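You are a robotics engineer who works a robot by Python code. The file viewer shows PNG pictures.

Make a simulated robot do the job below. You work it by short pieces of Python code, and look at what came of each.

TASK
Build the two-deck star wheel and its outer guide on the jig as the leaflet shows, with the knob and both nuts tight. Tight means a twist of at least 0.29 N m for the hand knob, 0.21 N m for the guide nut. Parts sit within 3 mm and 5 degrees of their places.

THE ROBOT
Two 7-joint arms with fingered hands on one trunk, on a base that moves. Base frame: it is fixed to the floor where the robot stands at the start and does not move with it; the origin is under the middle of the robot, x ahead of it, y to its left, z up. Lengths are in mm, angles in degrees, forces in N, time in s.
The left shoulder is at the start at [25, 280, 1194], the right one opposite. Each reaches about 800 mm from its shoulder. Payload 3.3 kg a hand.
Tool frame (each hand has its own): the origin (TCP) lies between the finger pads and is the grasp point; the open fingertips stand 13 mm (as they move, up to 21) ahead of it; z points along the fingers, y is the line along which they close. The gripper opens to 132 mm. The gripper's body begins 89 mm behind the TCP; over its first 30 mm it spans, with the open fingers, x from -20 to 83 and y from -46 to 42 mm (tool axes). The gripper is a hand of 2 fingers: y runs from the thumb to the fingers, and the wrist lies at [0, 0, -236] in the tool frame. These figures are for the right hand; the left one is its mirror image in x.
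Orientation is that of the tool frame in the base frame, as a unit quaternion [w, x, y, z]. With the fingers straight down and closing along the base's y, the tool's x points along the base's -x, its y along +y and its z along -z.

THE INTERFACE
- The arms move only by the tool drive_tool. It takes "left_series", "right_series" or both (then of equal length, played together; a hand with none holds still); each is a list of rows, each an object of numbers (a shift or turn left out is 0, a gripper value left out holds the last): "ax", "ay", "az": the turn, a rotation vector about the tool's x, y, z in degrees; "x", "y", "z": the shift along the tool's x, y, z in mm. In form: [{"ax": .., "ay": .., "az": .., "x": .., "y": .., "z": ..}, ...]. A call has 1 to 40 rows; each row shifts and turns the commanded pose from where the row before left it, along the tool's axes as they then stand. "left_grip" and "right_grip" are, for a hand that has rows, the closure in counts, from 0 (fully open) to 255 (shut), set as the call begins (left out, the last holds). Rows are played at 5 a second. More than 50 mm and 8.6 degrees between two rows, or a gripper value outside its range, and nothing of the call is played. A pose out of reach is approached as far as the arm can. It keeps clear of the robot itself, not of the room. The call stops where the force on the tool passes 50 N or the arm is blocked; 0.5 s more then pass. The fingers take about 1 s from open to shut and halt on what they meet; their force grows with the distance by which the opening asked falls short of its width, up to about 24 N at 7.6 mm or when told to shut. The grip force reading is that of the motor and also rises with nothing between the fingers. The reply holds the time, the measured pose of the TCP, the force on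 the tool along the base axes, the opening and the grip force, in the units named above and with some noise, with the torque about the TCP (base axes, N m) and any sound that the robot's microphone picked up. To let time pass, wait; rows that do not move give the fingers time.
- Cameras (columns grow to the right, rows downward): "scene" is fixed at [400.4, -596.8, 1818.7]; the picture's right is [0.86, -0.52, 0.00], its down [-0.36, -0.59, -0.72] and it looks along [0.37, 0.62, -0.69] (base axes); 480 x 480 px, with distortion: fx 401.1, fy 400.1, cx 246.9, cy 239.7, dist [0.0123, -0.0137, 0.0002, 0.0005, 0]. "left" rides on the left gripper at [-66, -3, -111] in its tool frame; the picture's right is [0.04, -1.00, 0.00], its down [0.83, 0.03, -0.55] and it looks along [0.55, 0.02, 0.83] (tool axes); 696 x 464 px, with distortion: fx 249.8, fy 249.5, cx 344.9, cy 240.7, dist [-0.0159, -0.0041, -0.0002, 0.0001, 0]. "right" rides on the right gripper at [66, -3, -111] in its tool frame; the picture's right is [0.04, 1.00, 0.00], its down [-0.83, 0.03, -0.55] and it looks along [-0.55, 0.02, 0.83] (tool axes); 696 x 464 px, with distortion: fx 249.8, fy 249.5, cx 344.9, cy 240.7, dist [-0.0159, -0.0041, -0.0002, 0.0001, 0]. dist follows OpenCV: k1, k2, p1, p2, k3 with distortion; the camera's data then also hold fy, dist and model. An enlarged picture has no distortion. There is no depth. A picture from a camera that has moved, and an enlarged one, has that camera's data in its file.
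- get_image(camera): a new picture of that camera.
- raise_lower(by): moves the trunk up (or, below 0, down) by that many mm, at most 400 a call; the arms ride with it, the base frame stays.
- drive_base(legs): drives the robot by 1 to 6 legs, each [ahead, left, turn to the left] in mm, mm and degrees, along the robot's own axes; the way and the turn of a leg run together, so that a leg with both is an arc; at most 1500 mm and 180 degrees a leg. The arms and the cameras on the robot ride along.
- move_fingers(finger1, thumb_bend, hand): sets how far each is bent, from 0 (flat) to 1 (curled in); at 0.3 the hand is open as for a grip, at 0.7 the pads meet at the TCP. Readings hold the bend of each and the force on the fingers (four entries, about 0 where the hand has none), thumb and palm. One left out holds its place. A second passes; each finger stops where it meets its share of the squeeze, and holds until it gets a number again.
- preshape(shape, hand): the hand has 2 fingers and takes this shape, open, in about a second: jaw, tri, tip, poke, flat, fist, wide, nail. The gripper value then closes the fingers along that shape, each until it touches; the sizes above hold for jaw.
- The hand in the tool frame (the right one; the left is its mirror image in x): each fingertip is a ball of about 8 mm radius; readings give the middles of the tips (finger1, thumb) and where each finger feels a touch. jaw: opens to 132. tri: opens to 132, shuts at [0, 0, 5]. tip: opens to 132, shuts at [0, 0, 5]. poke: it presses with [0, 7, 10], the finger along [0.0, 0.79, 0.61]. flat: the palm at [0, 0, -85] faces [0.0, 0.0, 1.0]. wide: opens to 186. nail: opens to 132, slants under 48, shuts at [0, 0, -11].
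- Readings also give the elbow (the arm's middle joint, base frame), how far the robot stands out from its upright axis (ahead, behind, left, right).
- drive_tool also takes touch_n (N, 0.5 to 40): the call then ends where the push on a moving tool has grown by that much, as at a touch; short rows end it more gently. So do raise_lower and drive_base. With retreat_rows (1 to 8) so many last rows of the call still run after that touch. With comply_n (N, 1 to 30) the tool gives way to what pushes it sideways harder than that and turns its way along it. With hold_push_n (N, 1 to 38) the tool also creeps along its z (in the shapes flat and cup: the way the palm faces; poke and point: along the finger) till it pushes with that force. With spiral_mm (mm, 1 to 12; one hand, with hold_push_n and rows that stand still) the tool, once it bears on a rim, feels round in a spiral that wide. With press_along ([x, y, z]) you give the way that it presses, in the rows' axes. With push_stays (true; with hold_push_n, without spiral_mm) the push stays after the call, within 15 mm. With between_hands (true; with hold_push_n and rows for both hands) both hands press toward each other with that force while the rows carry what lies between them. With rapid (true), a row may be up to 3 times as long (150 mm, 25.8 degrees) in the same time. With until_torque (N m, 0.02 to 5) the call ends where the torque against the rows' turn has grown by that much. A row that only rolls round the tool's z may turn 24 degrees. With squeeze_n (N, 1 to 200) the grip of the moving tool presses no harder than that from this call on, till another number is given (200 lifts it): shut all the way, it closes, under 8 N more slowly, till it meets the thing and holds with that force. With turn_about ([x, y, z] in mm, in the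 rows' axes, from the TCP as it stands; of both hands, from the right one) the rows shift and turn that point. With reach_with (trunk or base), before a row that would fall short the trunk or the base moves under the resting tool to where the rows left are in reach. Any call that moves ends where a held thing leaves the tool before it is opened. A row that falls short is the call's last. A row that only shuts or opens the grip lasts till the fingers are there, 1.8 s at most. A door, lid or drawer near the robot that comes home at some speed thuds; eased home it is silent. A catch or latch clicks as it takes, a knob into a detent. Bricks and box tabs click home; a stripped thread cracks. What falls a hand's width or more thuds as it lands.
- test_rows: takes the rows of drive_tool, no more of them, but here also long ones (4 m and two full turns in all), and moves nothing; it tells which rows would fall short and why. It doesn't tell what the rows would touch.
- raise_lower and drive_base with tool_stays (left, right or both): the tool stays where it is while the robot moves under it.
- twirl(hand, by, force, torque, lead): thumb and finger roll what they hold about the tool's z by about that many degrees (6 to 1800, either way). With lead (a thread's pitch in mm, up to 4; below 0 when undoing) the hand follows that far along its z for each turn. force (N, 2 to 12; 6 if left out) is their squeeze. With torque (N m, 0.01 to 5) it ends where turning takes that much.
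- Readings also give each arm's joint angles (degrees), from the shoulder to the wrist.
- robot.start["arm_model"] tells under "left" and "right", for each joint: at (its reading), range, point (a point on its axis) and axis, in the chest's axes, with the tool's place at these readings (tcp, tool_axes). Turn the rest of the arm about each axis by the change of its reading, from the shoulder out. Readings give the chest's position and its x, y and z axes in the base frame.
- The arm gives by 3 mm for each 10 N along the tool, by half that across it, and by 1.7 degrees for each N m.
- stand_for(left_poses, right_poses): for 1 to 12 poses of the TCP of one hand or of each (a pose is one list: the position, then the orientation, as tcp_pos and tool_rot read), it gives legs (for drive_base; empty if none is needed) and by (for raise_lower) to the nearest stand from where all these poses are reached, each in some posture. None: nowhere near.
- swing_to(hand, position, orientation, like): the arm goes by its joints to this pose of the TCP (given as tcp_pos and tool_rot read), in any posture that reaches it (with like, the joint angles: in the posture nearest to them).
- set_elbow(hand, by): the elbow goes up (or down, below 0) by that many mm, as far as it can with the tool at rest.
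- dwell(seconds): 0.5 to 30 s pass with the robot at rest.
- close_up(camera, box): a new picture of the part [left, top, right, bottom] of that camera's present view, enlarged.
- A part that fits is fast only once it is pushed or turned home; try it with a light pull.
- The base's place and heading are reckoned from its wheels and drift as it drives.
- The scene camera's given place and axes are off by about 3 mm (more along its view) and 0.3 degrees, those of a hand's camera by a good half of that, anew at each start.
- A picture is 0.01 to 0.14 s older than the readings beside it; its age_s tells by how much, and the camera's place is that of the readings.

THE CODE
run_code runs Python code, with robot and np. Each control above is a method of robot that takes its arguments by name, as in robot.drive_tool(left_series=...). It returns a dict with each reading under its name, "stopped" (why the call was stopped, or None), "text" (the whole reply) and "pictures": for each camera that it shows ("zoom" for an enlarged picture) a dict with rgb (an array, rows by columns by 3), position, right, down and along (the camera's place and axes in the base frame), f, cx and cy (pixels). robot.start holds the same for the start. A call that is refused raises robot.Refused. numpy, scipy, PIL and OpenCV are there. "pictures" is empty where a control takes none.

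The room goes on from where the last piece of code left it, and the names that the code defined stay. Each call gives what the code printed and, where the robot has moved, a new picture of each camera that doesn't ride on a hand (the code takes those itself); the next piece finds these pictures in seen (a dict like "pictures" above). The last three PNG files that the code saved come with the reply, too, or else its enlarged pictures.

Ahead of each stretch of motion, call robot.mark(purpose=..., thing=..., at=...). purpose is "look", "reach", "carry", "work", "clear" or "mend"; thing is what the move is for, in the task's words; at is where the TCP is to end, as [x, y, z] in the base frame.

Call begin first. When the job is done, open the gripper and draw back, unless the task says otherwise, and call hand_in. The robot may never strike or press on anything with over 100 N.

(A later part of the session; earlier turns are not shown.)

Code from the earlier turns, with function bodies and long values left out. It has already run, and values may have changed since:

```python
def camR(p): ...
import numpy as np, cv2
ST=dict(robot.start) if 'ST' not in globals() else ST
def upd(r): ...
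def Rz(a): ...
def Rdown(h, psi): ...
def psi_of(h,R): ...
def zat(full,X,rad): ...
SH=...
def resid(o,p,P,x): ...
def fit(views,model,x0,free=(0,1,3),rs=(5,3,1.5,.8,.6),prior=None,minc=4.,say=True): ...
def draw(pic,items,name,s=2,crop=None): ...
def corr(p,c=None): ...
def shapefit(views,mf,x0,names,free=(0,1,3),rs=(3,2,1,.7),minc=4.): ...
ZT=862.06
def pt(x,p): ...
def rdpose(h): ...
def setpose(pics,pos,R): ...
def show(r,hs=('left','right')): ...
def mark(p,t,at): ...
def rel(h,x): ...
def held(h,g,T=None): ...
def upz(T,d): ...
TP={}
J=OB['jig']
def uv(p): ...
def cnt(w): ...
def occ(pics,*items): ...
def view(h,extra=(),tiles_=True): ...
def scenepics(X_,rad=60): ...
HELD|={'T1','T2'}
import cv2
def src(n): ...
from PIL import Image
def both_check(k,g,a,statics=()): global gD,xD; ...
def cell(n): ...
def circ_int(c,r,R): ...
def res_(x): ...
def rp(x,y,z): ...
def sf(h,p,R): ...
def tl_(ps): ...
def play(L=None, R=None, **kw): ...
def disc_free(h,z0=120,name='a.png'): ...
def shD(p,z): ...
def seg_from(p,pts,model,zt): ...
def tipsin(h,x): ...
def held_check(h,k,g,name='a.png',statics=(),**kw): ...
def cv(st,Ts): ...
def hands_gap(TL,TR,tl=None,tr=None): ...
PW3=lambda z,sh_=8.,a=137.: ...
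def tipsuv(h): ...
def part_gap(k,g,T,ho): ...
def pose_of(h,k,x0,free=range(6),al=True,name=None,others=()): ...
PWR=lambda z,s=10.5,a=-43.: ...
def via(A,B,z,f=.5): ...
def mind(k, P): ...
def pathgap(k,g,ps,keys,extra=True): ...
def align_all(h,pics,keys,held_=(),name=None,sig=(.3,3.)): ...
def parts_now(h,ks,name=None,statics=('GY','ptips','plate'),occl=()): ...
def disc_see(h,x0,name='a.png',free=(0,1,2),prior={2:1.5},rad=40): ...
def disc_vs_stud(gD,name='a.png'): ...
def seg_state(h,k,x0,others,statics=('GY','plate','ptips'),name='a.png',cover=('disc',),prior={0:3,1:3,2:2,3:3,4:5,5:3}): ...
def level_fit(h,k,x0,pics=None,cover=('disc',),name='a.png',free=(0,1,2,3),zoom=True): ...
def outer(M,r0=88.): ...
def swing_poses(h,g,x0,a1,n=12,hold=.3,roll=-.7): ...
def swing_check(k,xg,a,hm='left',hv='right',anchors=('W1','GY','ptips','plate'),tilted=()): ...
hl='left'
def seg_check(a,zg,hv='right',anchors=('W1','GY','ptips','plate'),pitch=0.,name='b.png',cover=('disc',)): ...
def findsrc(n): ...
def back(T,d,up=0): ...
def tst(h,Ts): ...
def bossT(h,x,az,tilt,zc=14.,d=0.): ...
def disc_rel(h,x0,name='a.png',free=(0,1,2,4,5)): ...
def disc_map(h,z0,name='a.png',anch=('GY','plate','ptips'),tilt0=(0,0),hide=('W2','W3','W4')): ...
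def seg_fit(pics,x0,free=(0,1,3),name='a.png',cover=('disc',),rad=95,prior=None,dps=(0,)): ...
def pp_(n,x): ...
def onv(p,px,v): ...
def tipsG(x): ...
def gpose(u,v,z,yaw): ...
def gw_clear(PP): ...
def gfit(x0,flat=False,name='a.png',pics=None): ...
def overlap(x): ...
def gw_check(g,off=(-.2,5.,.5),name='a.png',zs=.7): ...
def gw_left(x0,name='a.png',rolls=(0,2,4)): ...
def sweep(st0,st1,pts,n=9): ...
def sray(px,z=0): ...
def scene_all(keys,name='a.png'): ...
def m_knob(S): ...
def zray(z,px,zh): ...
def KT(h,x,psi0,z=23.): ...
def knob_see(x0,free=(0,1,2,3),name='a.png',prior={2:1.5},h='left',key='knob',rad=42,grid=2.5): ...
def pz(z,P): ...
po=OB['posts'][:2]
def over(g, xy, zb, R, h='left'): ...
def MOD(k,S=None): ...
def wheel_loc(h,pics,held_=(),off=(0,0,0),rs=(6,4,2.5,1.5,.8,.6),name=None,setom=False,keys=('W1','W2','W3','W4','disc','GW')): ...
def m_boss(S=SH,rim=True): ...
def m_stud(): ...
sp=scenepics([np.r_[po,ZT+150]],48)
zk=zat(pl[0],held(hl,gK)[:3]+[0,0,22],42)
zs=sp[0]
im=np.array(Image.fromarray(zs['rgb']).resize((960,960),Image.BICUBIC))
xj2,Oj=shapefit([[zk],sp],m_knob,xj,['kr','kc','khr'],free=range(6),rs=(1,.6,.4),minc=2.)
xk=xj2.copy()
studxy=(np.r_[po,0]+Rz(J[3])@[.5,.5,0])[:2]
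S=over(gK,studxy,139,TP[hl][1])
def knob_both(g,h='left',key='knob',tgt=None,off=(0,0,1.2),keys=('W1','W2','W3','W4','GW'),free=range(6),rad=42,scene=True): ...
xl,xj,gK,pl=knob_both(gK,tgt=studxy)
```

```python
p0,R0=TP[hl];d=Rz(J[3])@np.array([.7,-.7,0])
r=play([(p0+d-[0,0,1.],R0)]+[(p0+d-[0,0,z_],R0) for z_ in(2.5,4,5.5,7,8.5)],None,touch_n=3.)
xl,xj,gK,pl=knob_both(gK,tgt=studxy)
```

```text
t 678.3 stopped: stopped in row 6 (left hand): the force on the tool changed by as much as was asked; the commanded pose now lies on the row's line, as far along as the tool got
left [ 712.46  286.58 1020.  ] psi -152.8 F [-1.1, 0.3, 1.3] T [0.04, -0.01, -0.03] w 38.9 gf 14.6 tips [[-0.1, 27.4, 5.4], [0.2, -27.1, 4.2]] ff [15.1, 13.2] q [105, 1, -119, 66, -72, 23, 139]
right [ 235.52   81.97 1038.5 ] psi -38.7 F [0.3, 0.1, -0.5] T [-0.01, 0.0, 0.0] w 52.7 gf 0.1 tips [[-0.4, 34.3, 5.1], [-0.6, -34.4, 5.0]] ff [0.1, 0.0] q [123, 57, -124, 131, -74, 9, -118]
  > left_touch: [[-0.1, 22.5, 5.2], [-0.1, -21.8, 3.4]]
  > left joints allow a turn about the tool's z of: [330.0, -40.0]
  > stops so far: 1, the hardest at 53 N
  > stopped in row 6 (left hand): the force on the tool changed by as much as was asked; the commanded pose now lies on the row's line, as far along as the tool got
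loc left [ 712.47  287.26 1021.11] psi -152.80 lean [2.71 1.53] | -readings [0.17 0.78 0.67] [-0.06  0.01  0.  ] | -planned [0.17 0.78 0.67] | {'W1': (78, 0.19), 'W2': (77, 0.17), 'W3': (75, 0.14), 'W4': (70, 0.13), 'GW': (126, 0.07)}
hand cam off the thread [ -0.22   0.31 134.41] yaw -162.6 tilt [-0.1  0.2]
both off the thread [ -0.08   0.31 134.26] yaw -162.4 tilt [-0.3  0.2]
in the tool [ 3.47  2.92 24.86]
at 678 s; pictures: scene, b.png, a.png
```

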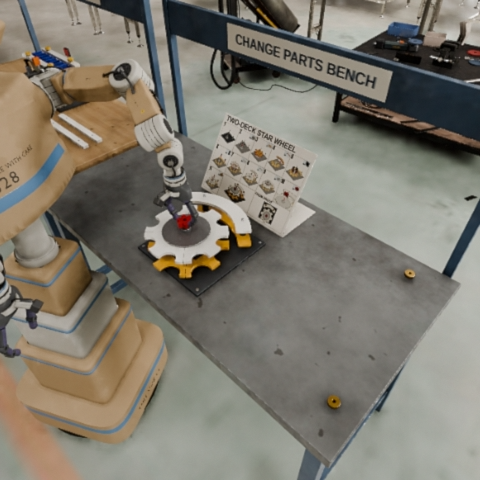

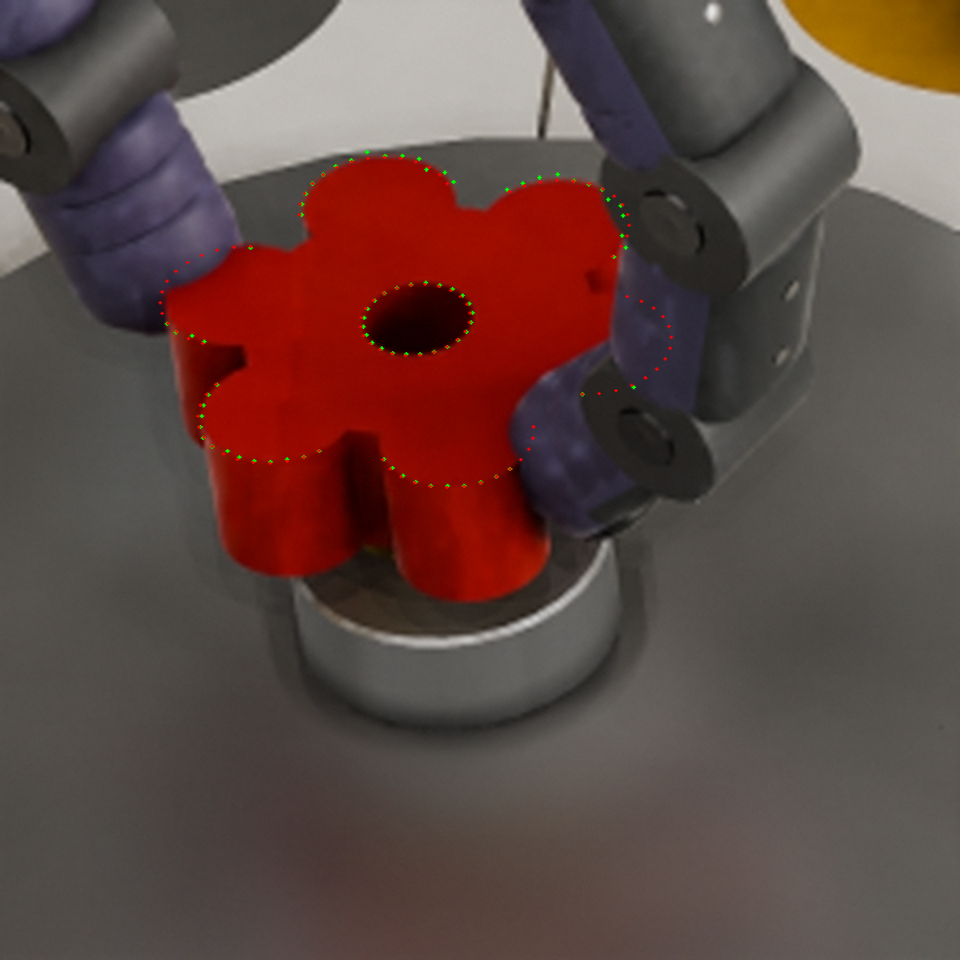

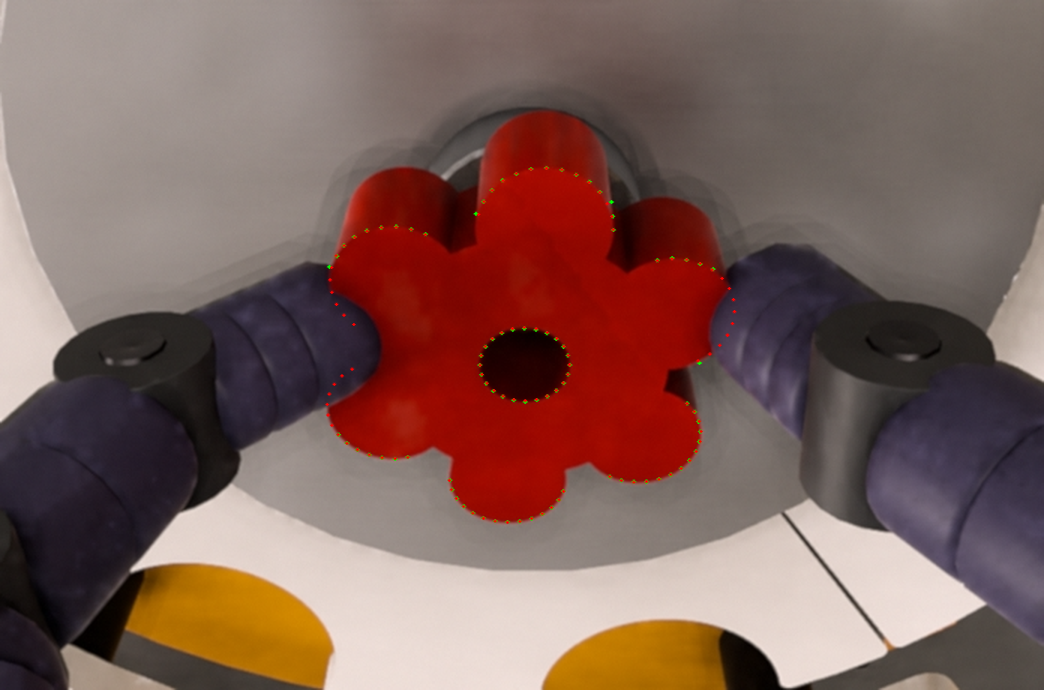

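```python
def about(T,c,a,dz=0.):
    Q=Rz(-a);return c+Q@(T[0]-c)+[0,0,dz],Q@T[1]
mark('work','hand knob',TP[hl][0])
T0=TP[hl];c=held(hl,gK)[:3].copy();c[2]=T0[0][2];z0=xj[2]
P=[about(T0,c,8.3*i,-1.5*8.3*i/360) for i in range(1,23)]
r=play(P,None,hold_push_n=3.,until_torque=.15)
xl,xj,gK2,pl=knob_both(gK,tgt=studxy);print('sunk %.2f'%(z0-xj[2]));print([l for l in r['text'].split('\n') if not l.startswith(('left_','right_','chest','stands','trunk','robot'))])
```

```text
t 683.2 stopped: None
left [ 721.58  287.38 1019.5 ] psi 24.3 F [-6.2, -1.9, 3.0] T [0.04, 0.05, 0.04] w 38.8 gf 23.9 tips [[-0.1, 27.4, 5.4], [0.4, -25.7, 3.7]] ff [29.8, 20.7] q [116, -1, -148, 75, -34, 40, -25]
right [ 235.12   81.98 1038.6 ] psi -38.7 F [0.2, 0.1, -0.4] T [0.01, 0.01, -0.02] w 52.7 gf 0.2 tips [[-0.4, 34.3, 5.1], [-0.6, -34.4, 5.0]] ff [0.1, 0.1] q [123, 57, -124, 131, -74, 9, -117]
  > left_touch: [[-1.2, 23.1, 4.3], [-1.6, -21.2, 3.3]]
  > left joints allow a turn about the tool's z of: [140.0, -230.0]
  > stops so far: 1, the hardest at 53 N
loc left [ 721.8   284.93 1019.71] psi 24.33 lean [-2.82 -1.21] | -readings [-0.05 -1.25  0.16] [0.04 0.01 0.01] | -planned [-0.05 -1.25  0.16] | {'W1': (74, 0.12), 'W2': (64, 0.87), 'W3': (76, 0.09), 'W4': (81, 0.06), 'GW': (7, 0.03)}
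hand cam off the thread [ -1.31   0.09 133.97] yaw 17.6 tilt [0. 0.]
both off the thread [ -0.64   0.15 134.68] yaw 17.4 tilt [-0.5  0.2]
in the tool [ 2.43  3.27 23.85]
sunk -0.42
['t: 683.2', "left joints allow a turn about the tool's z of: [140.0, -230.0]", 'stops so far: 1, the hardest at 53 N']
at 683 s; pictures: scene, b.png, a.png
```

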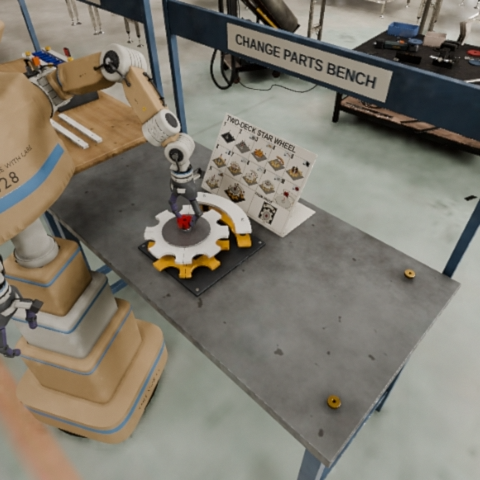

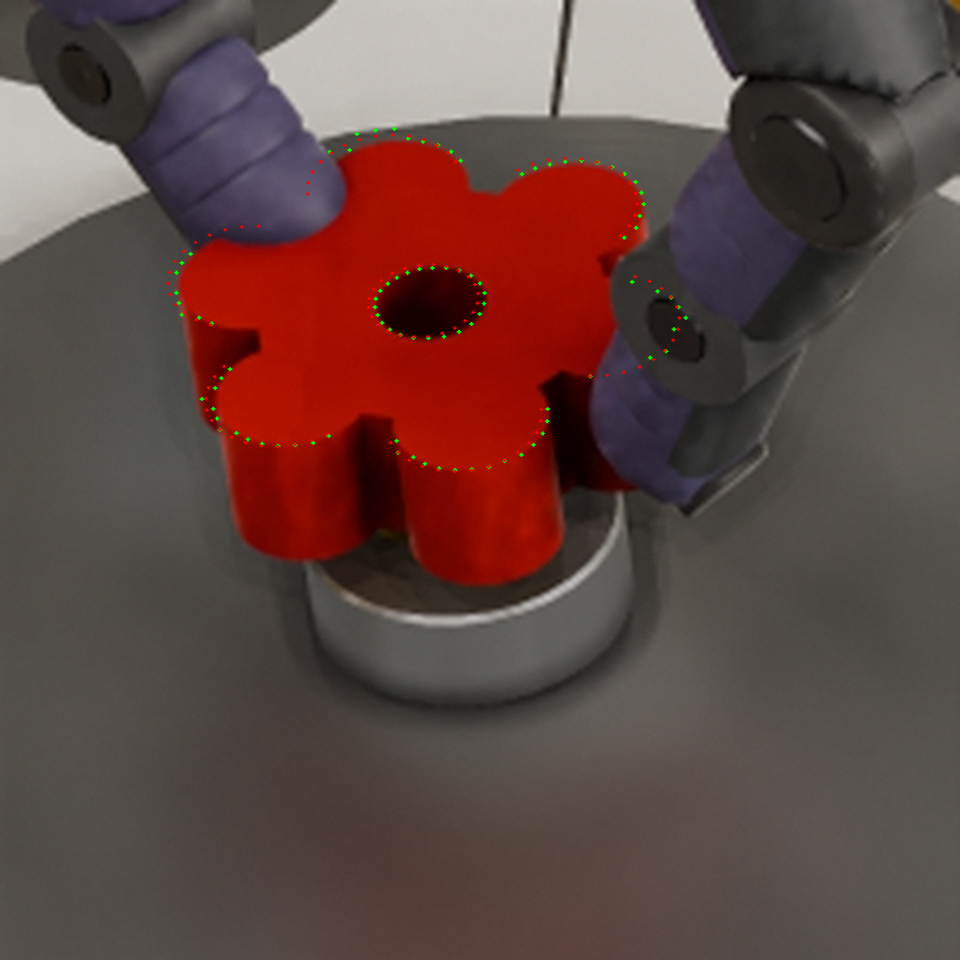

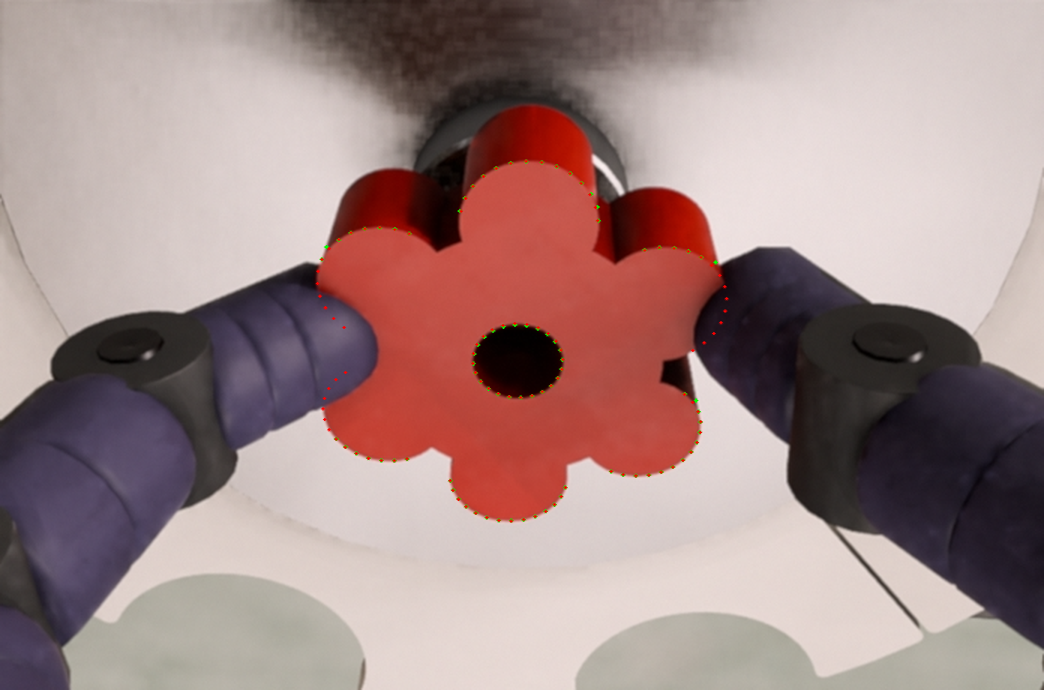

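```python
def knob_scene(x0,key='knob',axis=None,name='b.png',rad=46,yaws=(0,),dzs=(0,-1.5,1.5),free=(2,3)):
    x0=x0.copy();x0[4:]=0
    if axis is not None:x0[:2]=axis
    sp=scenepics([np.r_[x0[:2],x0[2]+8]],rad);M=MOD(key);best=None
    for dz in dzs:
      for dy in yaws:
        x,O=fit(sp,M,x0+[0,0,dz,dy,0,0],free=free,rs=(1.5,1,.6,.4),minc=2.,say=False);n=(np.abs(resid(O[0],corr(sp[0]),M[0],x))<.25).sum()
        if best is None or n>best[0]:best=(n,x,O[0])
    n,x,O=best;print('scene: %s base %.2f yaw %.1f inl %d'%(key,x[2]-ZT,x[3],n),uv(x[:3]).round(2))
    if name:draw(sp[0],[(M,x,O)],name,s=2)
    return x
xs=knob_scene(xj,axis=studxy,free=(0,2,3),name=None);KAX=xs[:2].copy()
g_=rel(hl,xl);ax_l=xl[:3].copy()   # axis as the hand camera sees it
Tc=(np.r_[ax_l[:2],ZT+154.8],Rdown(hl,psi_of(hl,TP[hl][1])))
ps=psi_of(hl,Tc[1]);tgt=xl[3]+120+60*round((197-xl[3]-120)/60);nb=int(np.ceil((tgt-ps)/23.5))
P=[TP[hl],Tc]+[(Tc[0],Rdown(hl,ps+(tgt-ps)*i/nb)) for i in range(1,nb+1)]
print(tgt,tst(hl,P+[(Tc[0],Rdown(hl,tgt-a)) for a in(100,200,300)]))
r=play(P,None,left_grip=cnt(62));HELD.discard('knob')
xk2,pl,z=knob_see(np.r_[rdpose(hl)[0][:2],rdpose(hl)[0][2]-21.5,xl[3],0,0])
xs=knob_scene(xs,axis=KAX)
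```

```text
scene: knob base 133.93 yaw 17.6 inl 84 [0.41 0.33]
197.56917365715665 every row is in reach
t 687.3 stopped: None
left [ 719.78  287.52 1014.5 ] psi -162.0 F [1.0, 0.4, -0.2] T [0.0, -0.01, 0.02] w 63.1 gf 0.0 tips [[-0.3, 39.9, 5.1], [-0.5, -40.0, 5.3]] ff [0.0, 0.0] q [103, 4, -117, 64, -72, 22, 126]
right [ 235.52   81.87 1038.5 ] psi -38.7 F [-0.4, 0.7, 0.0] T [0.02, 0.0, 0.0] w 52.7 gf 0.1 tips [[-0.4, 34.3, 5.1], [-0.6, -34.4, 5.0]] ff [0.1, 0.0] q [123, 57, -124, 132, -75, 9, -118]
  > left joints allow a turn about the tool's z of: [320.0, -50.0]
  > stops so far: 1, the hardest at 53 N
knob [718.08 286.92 995.39  17.51   0.     0.  ] inl 91/108 base in the tool [-1.85 -0.72 19.54] tips: azimuth [-87.  89.] r [40.7 39.3] z [14.4 14.3]
scene: knob base 133.91 yaw 17.3 inl 105 [0.41 0.33]
at 687 s; pictures: scene, a.png, b.png
```

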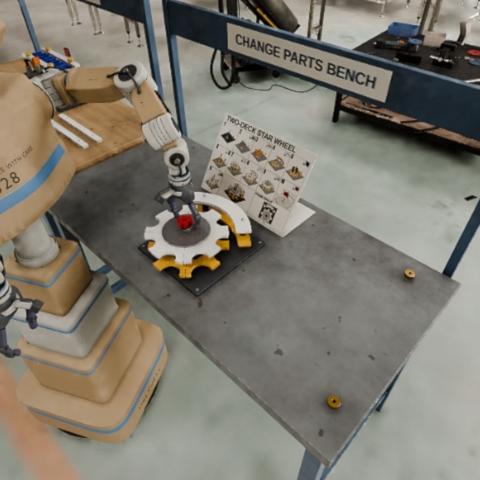

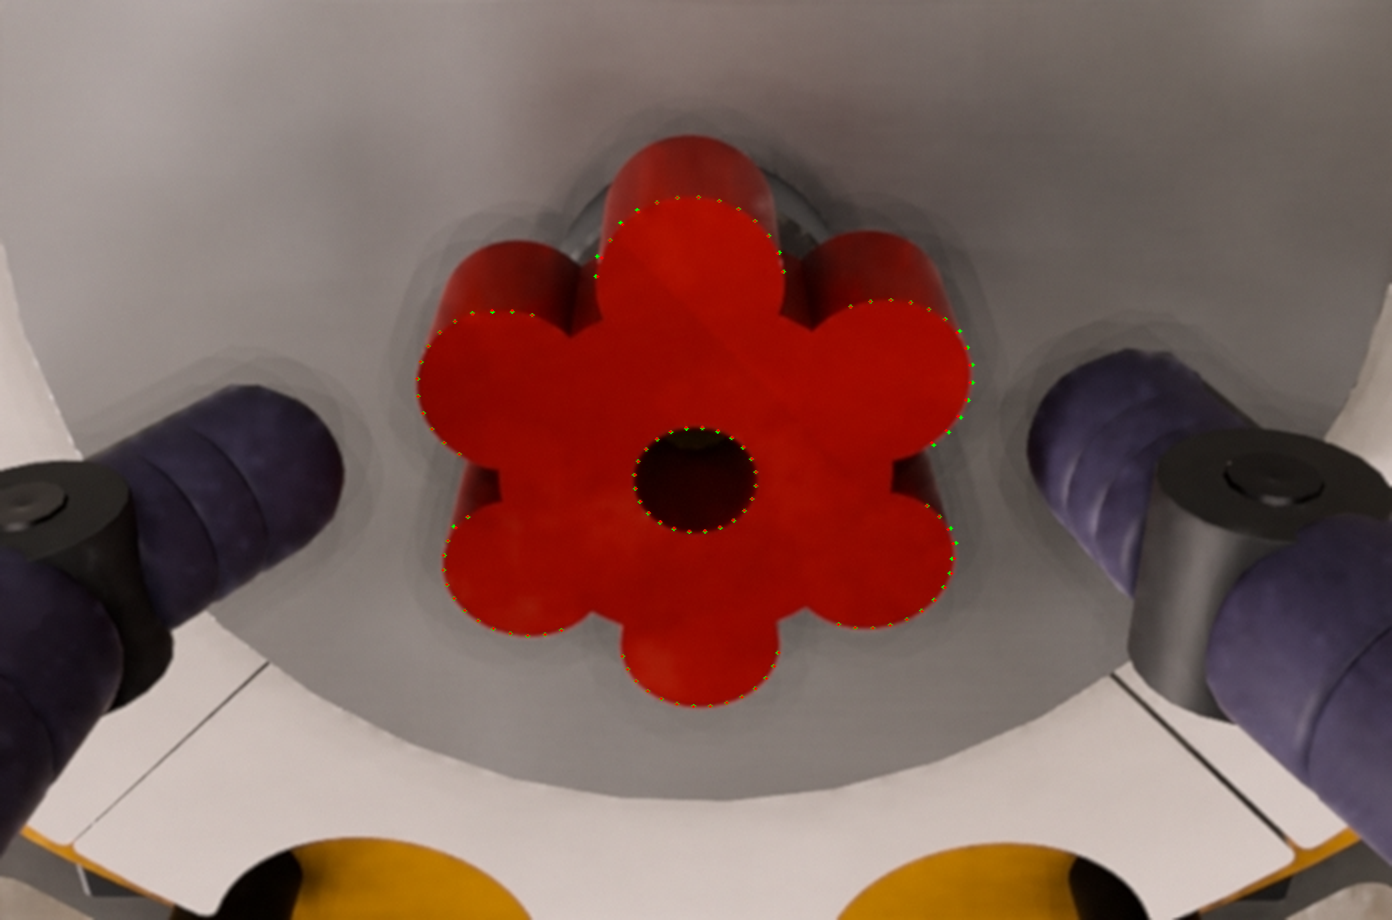

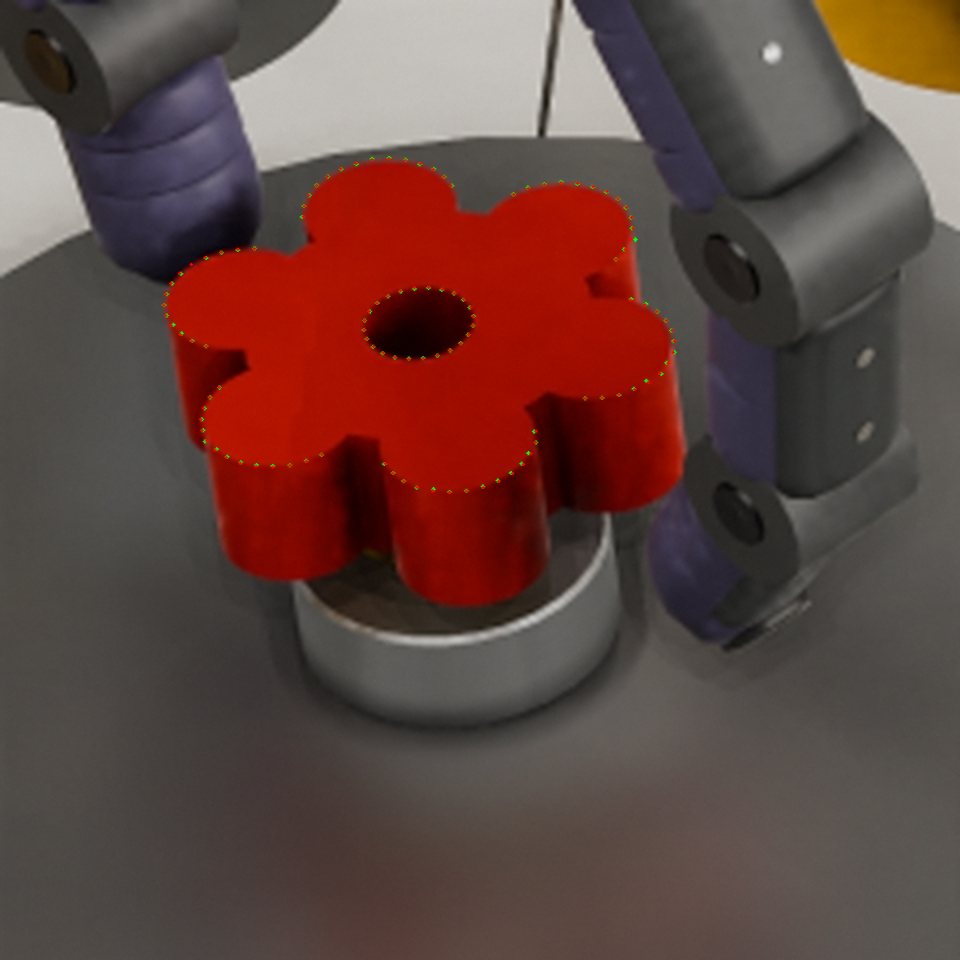

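```python
def rows_call(h,rows,**kw):
    r=upd(robot.drive_tool(**{h+'_series':rows},**kw));TP[h]=rdpose(h);show(r,(h,));return r
def stroke(h,deg,pitch,pre,gripc,step=23.5,**kw):
    n=int(np.ceil(abs(deg)/step));w=np.ones(n);w[0]=w[-1]=.6
    while abs(deg)*w.max()/w.sum()>23.9:n+=1;w=np.ones(n);w[0]=w[-1]=.6
    rows=list(pre)+[dict(az=float(deg*k/w.sum()),z=float(pitch*deg*k/w.sum()/360)) for k in w]
    return rows_call(h,rows,**{h+'_grip':gripc},**kw)
print(robot.test_rows(left_series=[dict(az=23,z=.1)]*13)['text'][:200])
r=stroke(hl,300,1.5,[dict(x=-1.6,y=-.7),dict(x=0),dict(x=0)],cnt(32),until_torque=.15)
xs=knob_scene(xs,axis=KAX,dzs=(-1.25,0));xk2,pl,z=knob_see(np.r_[rdpose(hl)[0][:2],rdpose(hl)[0][2]-20,xs[3],0,0])
```

```text
every row is in reach
left fingertips at the last pose, as now bent (base frame): [[764.0, 289.0, 1009.0], [685.0, 303.0, 1008.0]]
t 691.2 stopped: None
left [ 716.79  287.89 1013.  ] psi -102.6 F [-2.1, -1.2, 0.7] T [0.03, 0.0, 0.03] w 35.9 gf 11.4 tips [[0.0, 24.7, 5.7], [-0.2, -26.0, 4.1]] ff [11.5, 11.7] q [112, 0, -136, 73, -50, 33, -160]
  > left_touch: [[0.1, 20.3, 4.6], [1.0, -20.9, 3.5]]
  > left joints allow a turn about the tool's z of: [20.0, -350.0]
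  > stops so far: 1, the hardest at 53 N
scene: knob base 132.67 yaw 17.6 inl 77 [0.41 0.33]
knob [717.59 288.25 993.81  17.53   0.     0.  ] inl 73/108 base in the tool [ 0.37 -0.09 19.6 ] tips: azimuth [-31. 151.] r [24.8 25.9] z [13.9 15.4]
at 691 s; pictures: scene, b.png, a.png
```

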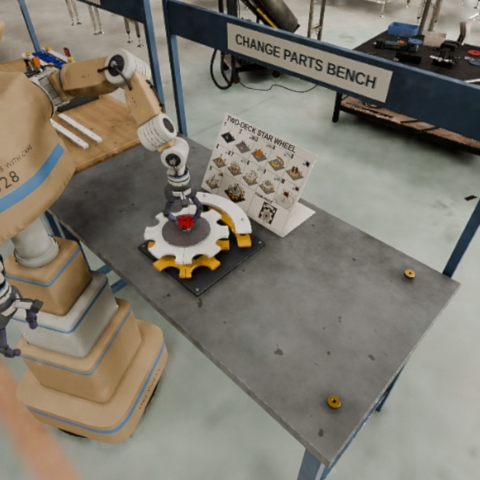

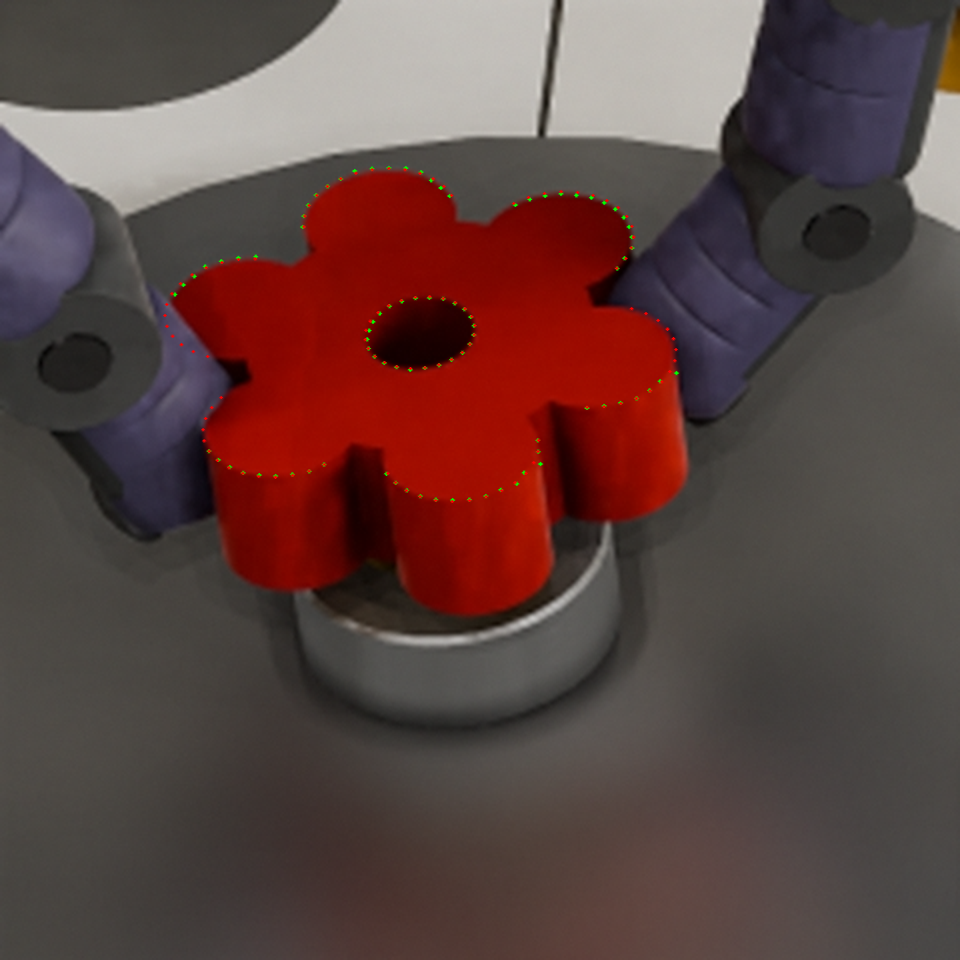

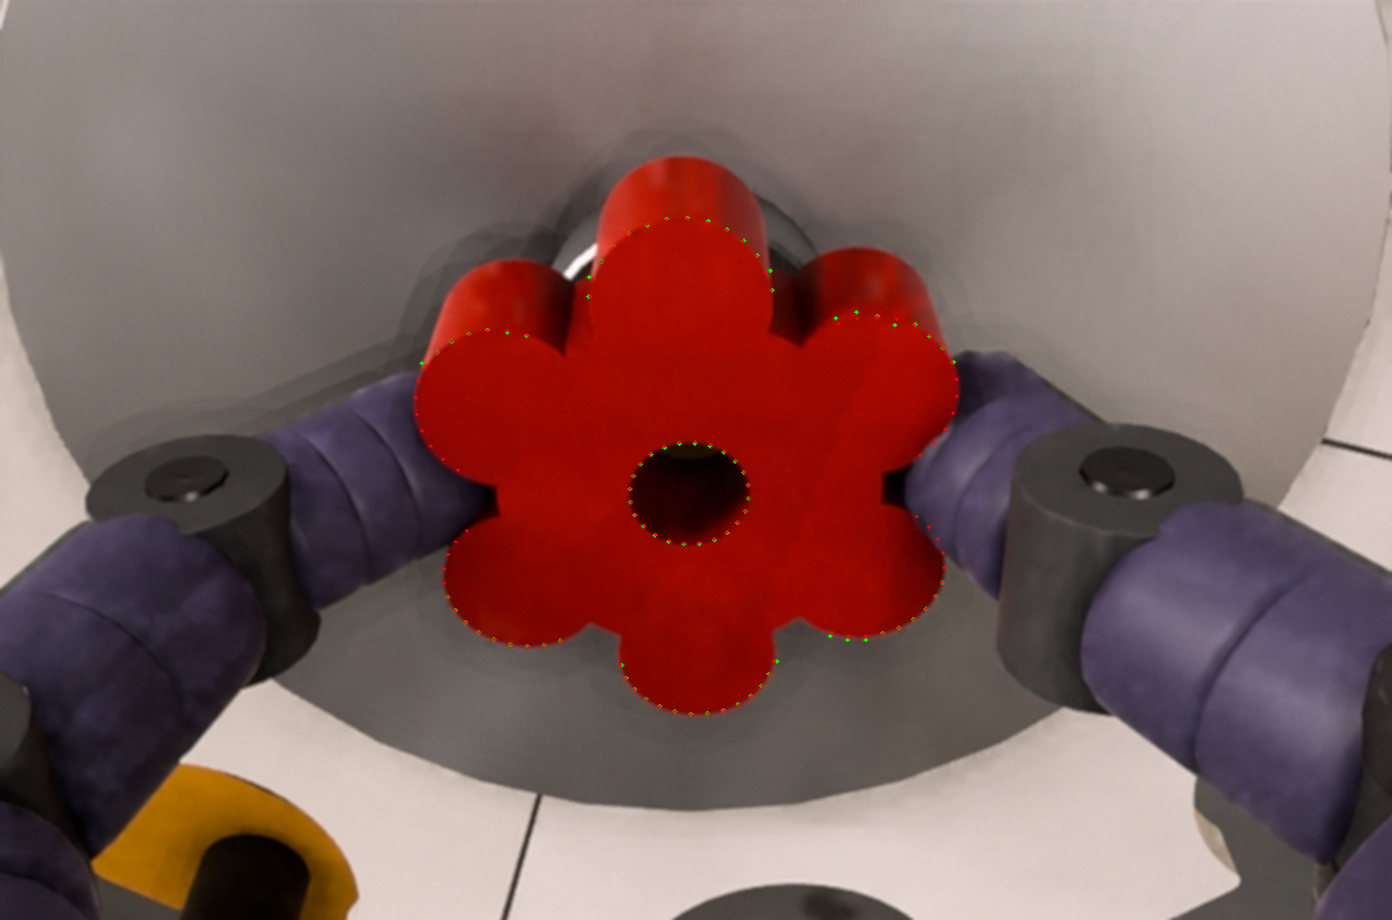

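```python
for i in range(3):
    r=stroke(hl,-300,0,[dict(x=0)],cnt(60))
    if r['stopped']:break
    r=stroke(hl,300,1.5,[dict(x=0),dict(x=0)],cnt(32),until_torque=.12)
    xs=knob_scene(xs,axis=KAX,dzs=(-1.25,0),yaws=(0,20,40))
    if r['stopped']:break
xk2,pl,z=knob_see(np.r_[rdpose(hl)[0][:2],rdpose(hl)[0][2]-20,xs[3],0,0])
```

```text
t 695.6 stopped: None
left [ 717.3   288.38 1014.2 ] psi -162.0 F [-0.7, -0.1, 0.0] T [0.01, -0.03, 0.0] w 59.8 gf 0.2 tips [[-0.1, 37.4, 5.4], [-0.1, -38.9, 5.3]] ff [0.0, 0.0] q [103, 4, -115, 65, -73, 21, 126]
  > left joints allow a turn about the tool's z of: [320.0, -50.0]
  > stops so far: 1, the hardest at 53 N
t 699.7 stopped: None
left [ 716.69  287.79 1012.7 ] psi -102.2 F [-1.4, -1.2, 1.7] T [0.03, 0.07, 0.02] w 36.0 gf 12.9 tips [[0.0, 25.4, 5.3], [0.0, -25.5, 4.5]] ff [13.2, 12.8] q [112, 0, -136, 73, -50, 33, -160]
  > left_touch: [[-0.1, 21.3, 4.7], [1.8, -20.7, 4.3]]
  > left joints allow a turn about the tool's z of: [20.0, -350.0]
  > stops so far: 1, the hardest at 53 N
scene: knob base 131.41 yaw 18.3 inl 71 [0.41 0.33]
t 704.0 stopped: None
left [ 719.39  287.83 1012.5 ] psi -162.0 F [-0.6, 0.5, -0.8] T [-0.01, 0.01, 0.0] w 60.4 gf 0.0 tips [[0.2, 37.8, 5.2], [0.0, -38.7, 3.1]] ff [0.0, 0.0] q [103, 4, -117, 66, -71, 22, 127]
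  > left joints allow a turn about the tool's z of: [320.0, -50.0]
  > stops so far: 1, the hardest at 53 N
t 708.1 stopped: None
left [ 716.69  287.89 1011.3 ] psi -102.9 F [-1.9, -2.0, 1.2] T [0.0, 0.0, 0.01] w 36.7 gf 14.2 tips [[-0.8, 24.7, 3.7], [0.2, -26.2, 4.5]] ff [13.9, 13.7] q [111, 1, -134, 72, -53, 31, -162]
  > left_touch: [[1.3, 20.8, 4.6], [2.2, -21.2, 4.3]]
  > left joints allow a turn about the tool's z of: [20.0, -350.0]
  > stops so far: 1, the hardest at 53 N
scene: knob base 130.16 yaw 17.7 inl 75 [0.41 0.33]
t 712.3 stopped: None
left [ 716.68  287.39 1011.6 ] psi -162.3 F [0.3, 0.0, 0.2] T [-0.03, 0.0, -0.02] w 60.8 gf 0.0 tips [[0.0, 38.2, 6.0], [-0.3, -39.1, 5.1]] ff [0.1, 0.1] q [102, 4, -116, 64, -72, 21, 126]
  > left joints allow a turn about the tool's z of: [320.0, -50.0]
  > stops so far: 1, the hardest at 53 N
t 716.5 stopped: None
left [ 718.69  287.75 1009.7 ] psi -102.3 F [-1.0, -1.7, 0.8] T [0.01, 0.01, 0.06] w 36.5 gf 14.5 tips [[0.0, 23.5, 3.1], [1.0, -26.3, 4.3]] ff [14.5, 15.0] q [111, 0, -135, 72, -52, 32, -161]
  > left_touch: [[-1.0, 20.0, 4.1], [1.2, -21.4, 4.6]]
  > left joints allow a turn about the tool's z of: [20.0, -350.0]
  > stops so far: 1, the hardest at 53 N
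scene: knob base 128.93 yaw 17.7 inl 75 [0.41 0.33]
knob [718.67 288.03 990.15  17.8    0.     0.  ] inl 71/108 base in the tool [ 0.42 -0.27 20.14] tips: azimuth [-31. 149.] r [23.7 26.1] z [17.1 15.8]
at 717 s; pictures: scene, b.png, a.png
```

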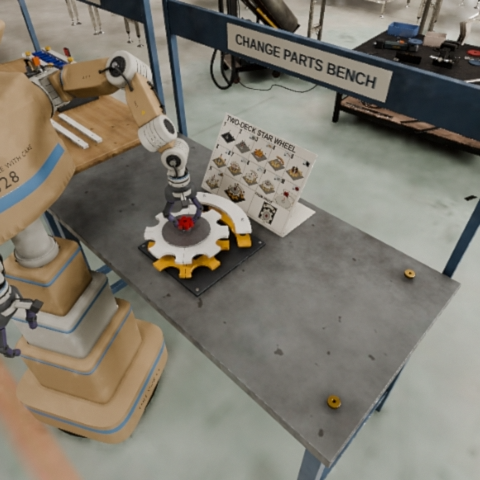

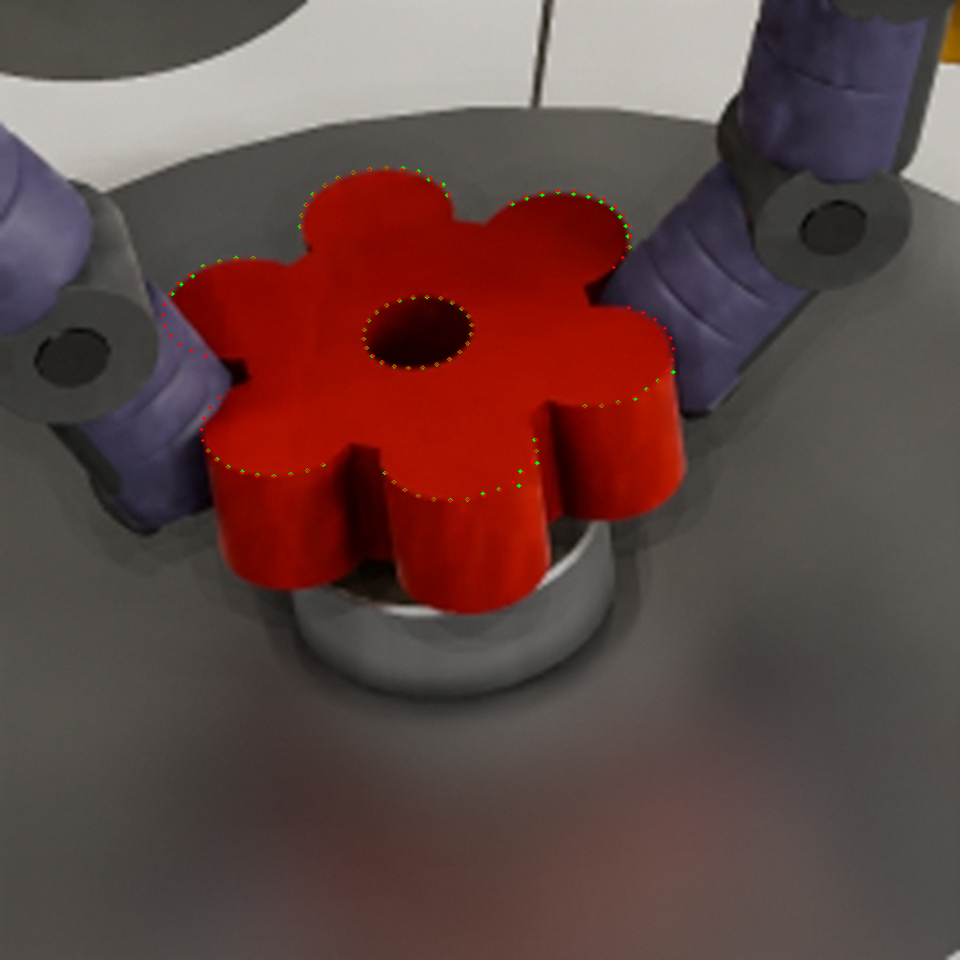

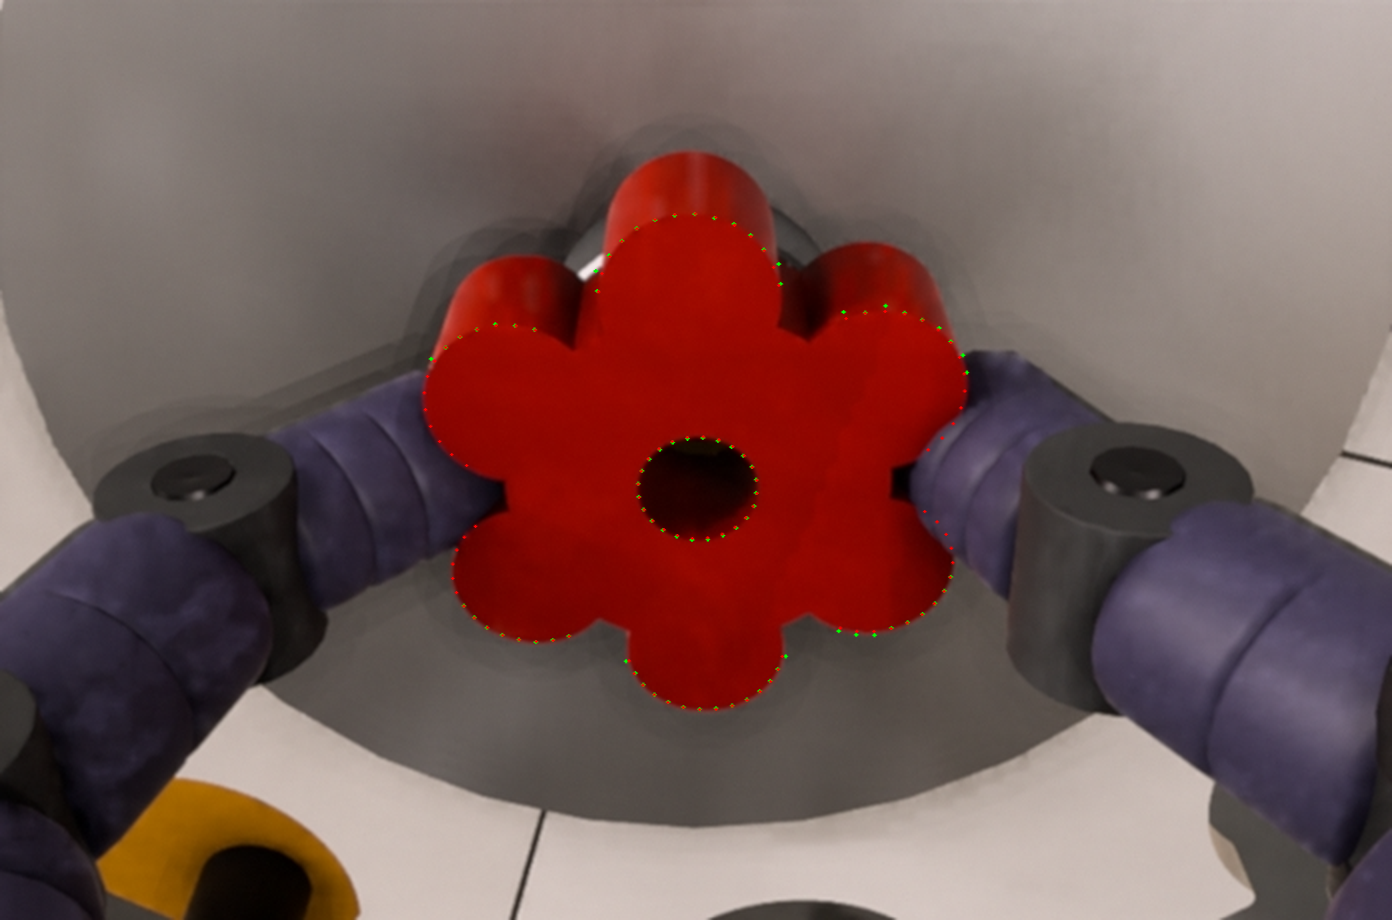

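```python
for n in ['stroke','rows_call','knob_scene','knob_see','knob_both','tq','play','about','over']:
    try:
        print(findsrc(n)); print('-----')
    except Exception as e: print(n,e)
print(xs,KAX)
print(TP(hl) if callable(TP) else TP)
```

```text
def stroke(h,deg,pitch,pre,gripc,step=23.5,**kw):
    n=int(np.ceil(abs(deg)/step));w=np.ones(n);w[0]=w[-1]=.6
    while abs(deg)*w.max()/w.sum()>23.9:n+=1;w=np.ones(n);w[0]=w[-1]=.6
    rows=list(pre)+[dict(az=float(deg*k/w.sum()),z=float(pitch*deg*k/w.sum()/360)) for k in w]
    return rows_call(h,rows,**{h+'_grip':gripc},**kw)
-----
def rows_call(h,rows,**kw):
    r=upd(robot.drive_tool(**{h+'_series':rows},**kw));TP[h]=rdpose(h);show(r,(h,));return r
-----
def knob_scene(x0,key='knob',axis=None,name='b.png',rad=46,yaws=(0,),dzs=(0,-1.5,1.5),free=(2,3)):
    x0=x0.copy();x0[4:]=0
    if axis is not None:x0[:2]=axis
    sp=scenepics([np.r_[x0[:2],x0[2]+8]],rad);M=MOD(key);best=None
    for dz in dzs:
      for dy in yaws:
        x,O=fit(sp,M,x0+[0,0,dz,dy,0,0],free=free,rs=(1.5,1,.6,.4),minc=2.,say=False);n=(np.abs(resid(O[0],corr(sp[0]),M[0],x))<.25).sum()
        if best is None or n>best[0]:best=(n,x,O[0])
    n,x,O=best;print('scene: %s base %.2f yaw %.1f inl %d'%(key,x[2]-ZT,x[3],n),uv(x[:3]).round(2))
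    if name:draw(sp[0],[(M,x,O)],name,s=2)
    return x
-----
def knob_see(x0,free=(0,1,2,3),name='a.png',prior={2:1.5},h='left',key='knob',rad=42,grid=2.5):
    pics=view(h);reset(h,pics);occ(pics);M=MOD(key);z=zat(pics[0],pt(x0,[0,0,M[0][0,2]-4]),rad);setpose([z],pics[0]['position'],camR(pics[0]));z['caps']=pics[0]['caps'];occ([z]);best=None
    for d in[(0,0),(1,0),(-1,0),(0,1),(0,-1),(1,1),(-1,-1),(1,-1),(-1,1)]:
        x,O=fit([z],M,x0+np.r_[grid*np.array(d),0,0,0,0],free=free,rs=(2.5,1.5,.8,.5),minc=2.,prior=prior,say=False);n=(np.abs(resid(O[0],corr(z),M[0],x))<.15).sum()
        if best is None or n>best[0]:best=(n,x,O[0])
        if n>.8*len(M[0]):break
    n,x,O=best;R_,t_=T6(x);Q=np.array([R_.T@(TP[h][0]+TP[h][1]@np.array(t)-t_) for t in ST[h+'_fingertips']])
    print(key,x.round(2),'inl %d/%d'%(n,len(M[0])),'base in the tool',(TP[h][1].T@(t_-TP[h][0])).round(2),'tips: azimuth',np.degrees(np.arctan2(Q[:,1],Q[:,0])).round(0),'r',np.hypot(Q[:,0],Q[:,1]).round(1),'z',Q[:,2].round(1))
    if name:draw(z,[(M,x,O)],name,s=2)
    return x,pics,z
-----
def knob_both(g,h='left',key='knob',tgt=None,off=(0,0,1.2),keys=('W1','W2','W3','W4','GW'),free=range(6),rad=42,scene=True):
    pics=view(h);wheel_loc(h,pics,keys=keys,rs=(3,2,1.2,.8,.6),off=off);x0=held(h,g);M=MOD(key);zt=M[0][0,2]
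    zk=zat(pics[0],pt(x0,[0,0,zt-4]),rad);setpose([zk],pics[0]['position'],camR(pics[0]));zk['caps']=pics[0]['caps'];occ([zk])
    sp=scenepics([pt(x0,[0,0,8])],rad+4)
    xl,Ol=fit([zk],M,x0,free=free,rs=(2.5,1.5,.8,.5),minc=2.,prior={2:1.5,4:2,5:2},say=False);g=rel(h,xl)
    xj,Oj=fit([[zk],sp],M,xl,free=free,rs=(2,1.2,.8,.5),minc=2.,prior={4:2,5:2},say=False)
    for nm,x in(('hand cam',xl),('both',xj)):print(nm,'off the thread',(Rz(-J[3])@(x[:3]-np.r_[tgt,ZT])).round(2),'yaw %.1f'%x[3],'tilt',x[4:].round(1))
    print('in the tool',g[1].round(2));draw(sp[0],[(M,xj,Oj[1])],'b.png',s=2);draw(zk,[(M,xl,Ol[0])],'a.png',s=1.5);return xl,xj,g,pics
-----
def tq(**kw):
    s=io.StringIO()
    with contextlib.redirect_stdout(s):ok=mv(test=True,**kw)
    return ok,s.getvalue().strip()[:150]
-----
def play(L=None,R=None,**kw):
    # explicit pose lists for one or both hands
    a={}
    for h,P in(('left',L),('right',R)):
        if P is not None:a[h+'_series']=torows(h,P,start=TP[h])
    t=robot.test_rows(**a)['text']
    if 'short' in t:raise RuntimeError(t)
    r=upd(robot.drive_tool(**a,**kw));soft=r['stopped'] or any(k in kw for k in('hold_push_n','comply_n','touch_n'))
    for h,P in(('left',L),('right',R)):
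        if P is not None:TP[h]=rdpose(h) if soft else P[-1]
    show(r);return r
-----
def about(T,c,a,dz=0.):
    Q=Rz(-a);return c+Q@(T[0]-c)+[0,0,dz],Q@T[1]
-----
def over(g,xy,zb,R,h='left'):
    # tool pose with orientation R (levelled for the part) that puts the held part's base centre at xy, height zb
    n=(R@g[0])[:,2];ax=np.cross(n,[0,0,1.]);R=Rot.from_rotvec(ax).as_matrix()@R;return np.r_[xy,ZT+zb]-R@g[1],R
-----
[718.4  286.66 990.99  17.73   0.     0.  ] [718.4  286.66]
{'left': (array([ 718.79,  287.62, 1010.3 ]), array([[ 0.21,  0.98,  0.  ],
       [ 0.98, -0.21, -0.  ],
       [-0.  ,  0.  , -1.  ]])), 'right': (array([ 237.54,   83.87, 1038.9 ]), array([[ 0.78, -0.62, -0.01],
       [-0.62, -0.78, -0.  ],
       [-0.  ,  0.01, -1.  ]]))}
at 717 s; pictures: none, as the robot has not moved
```

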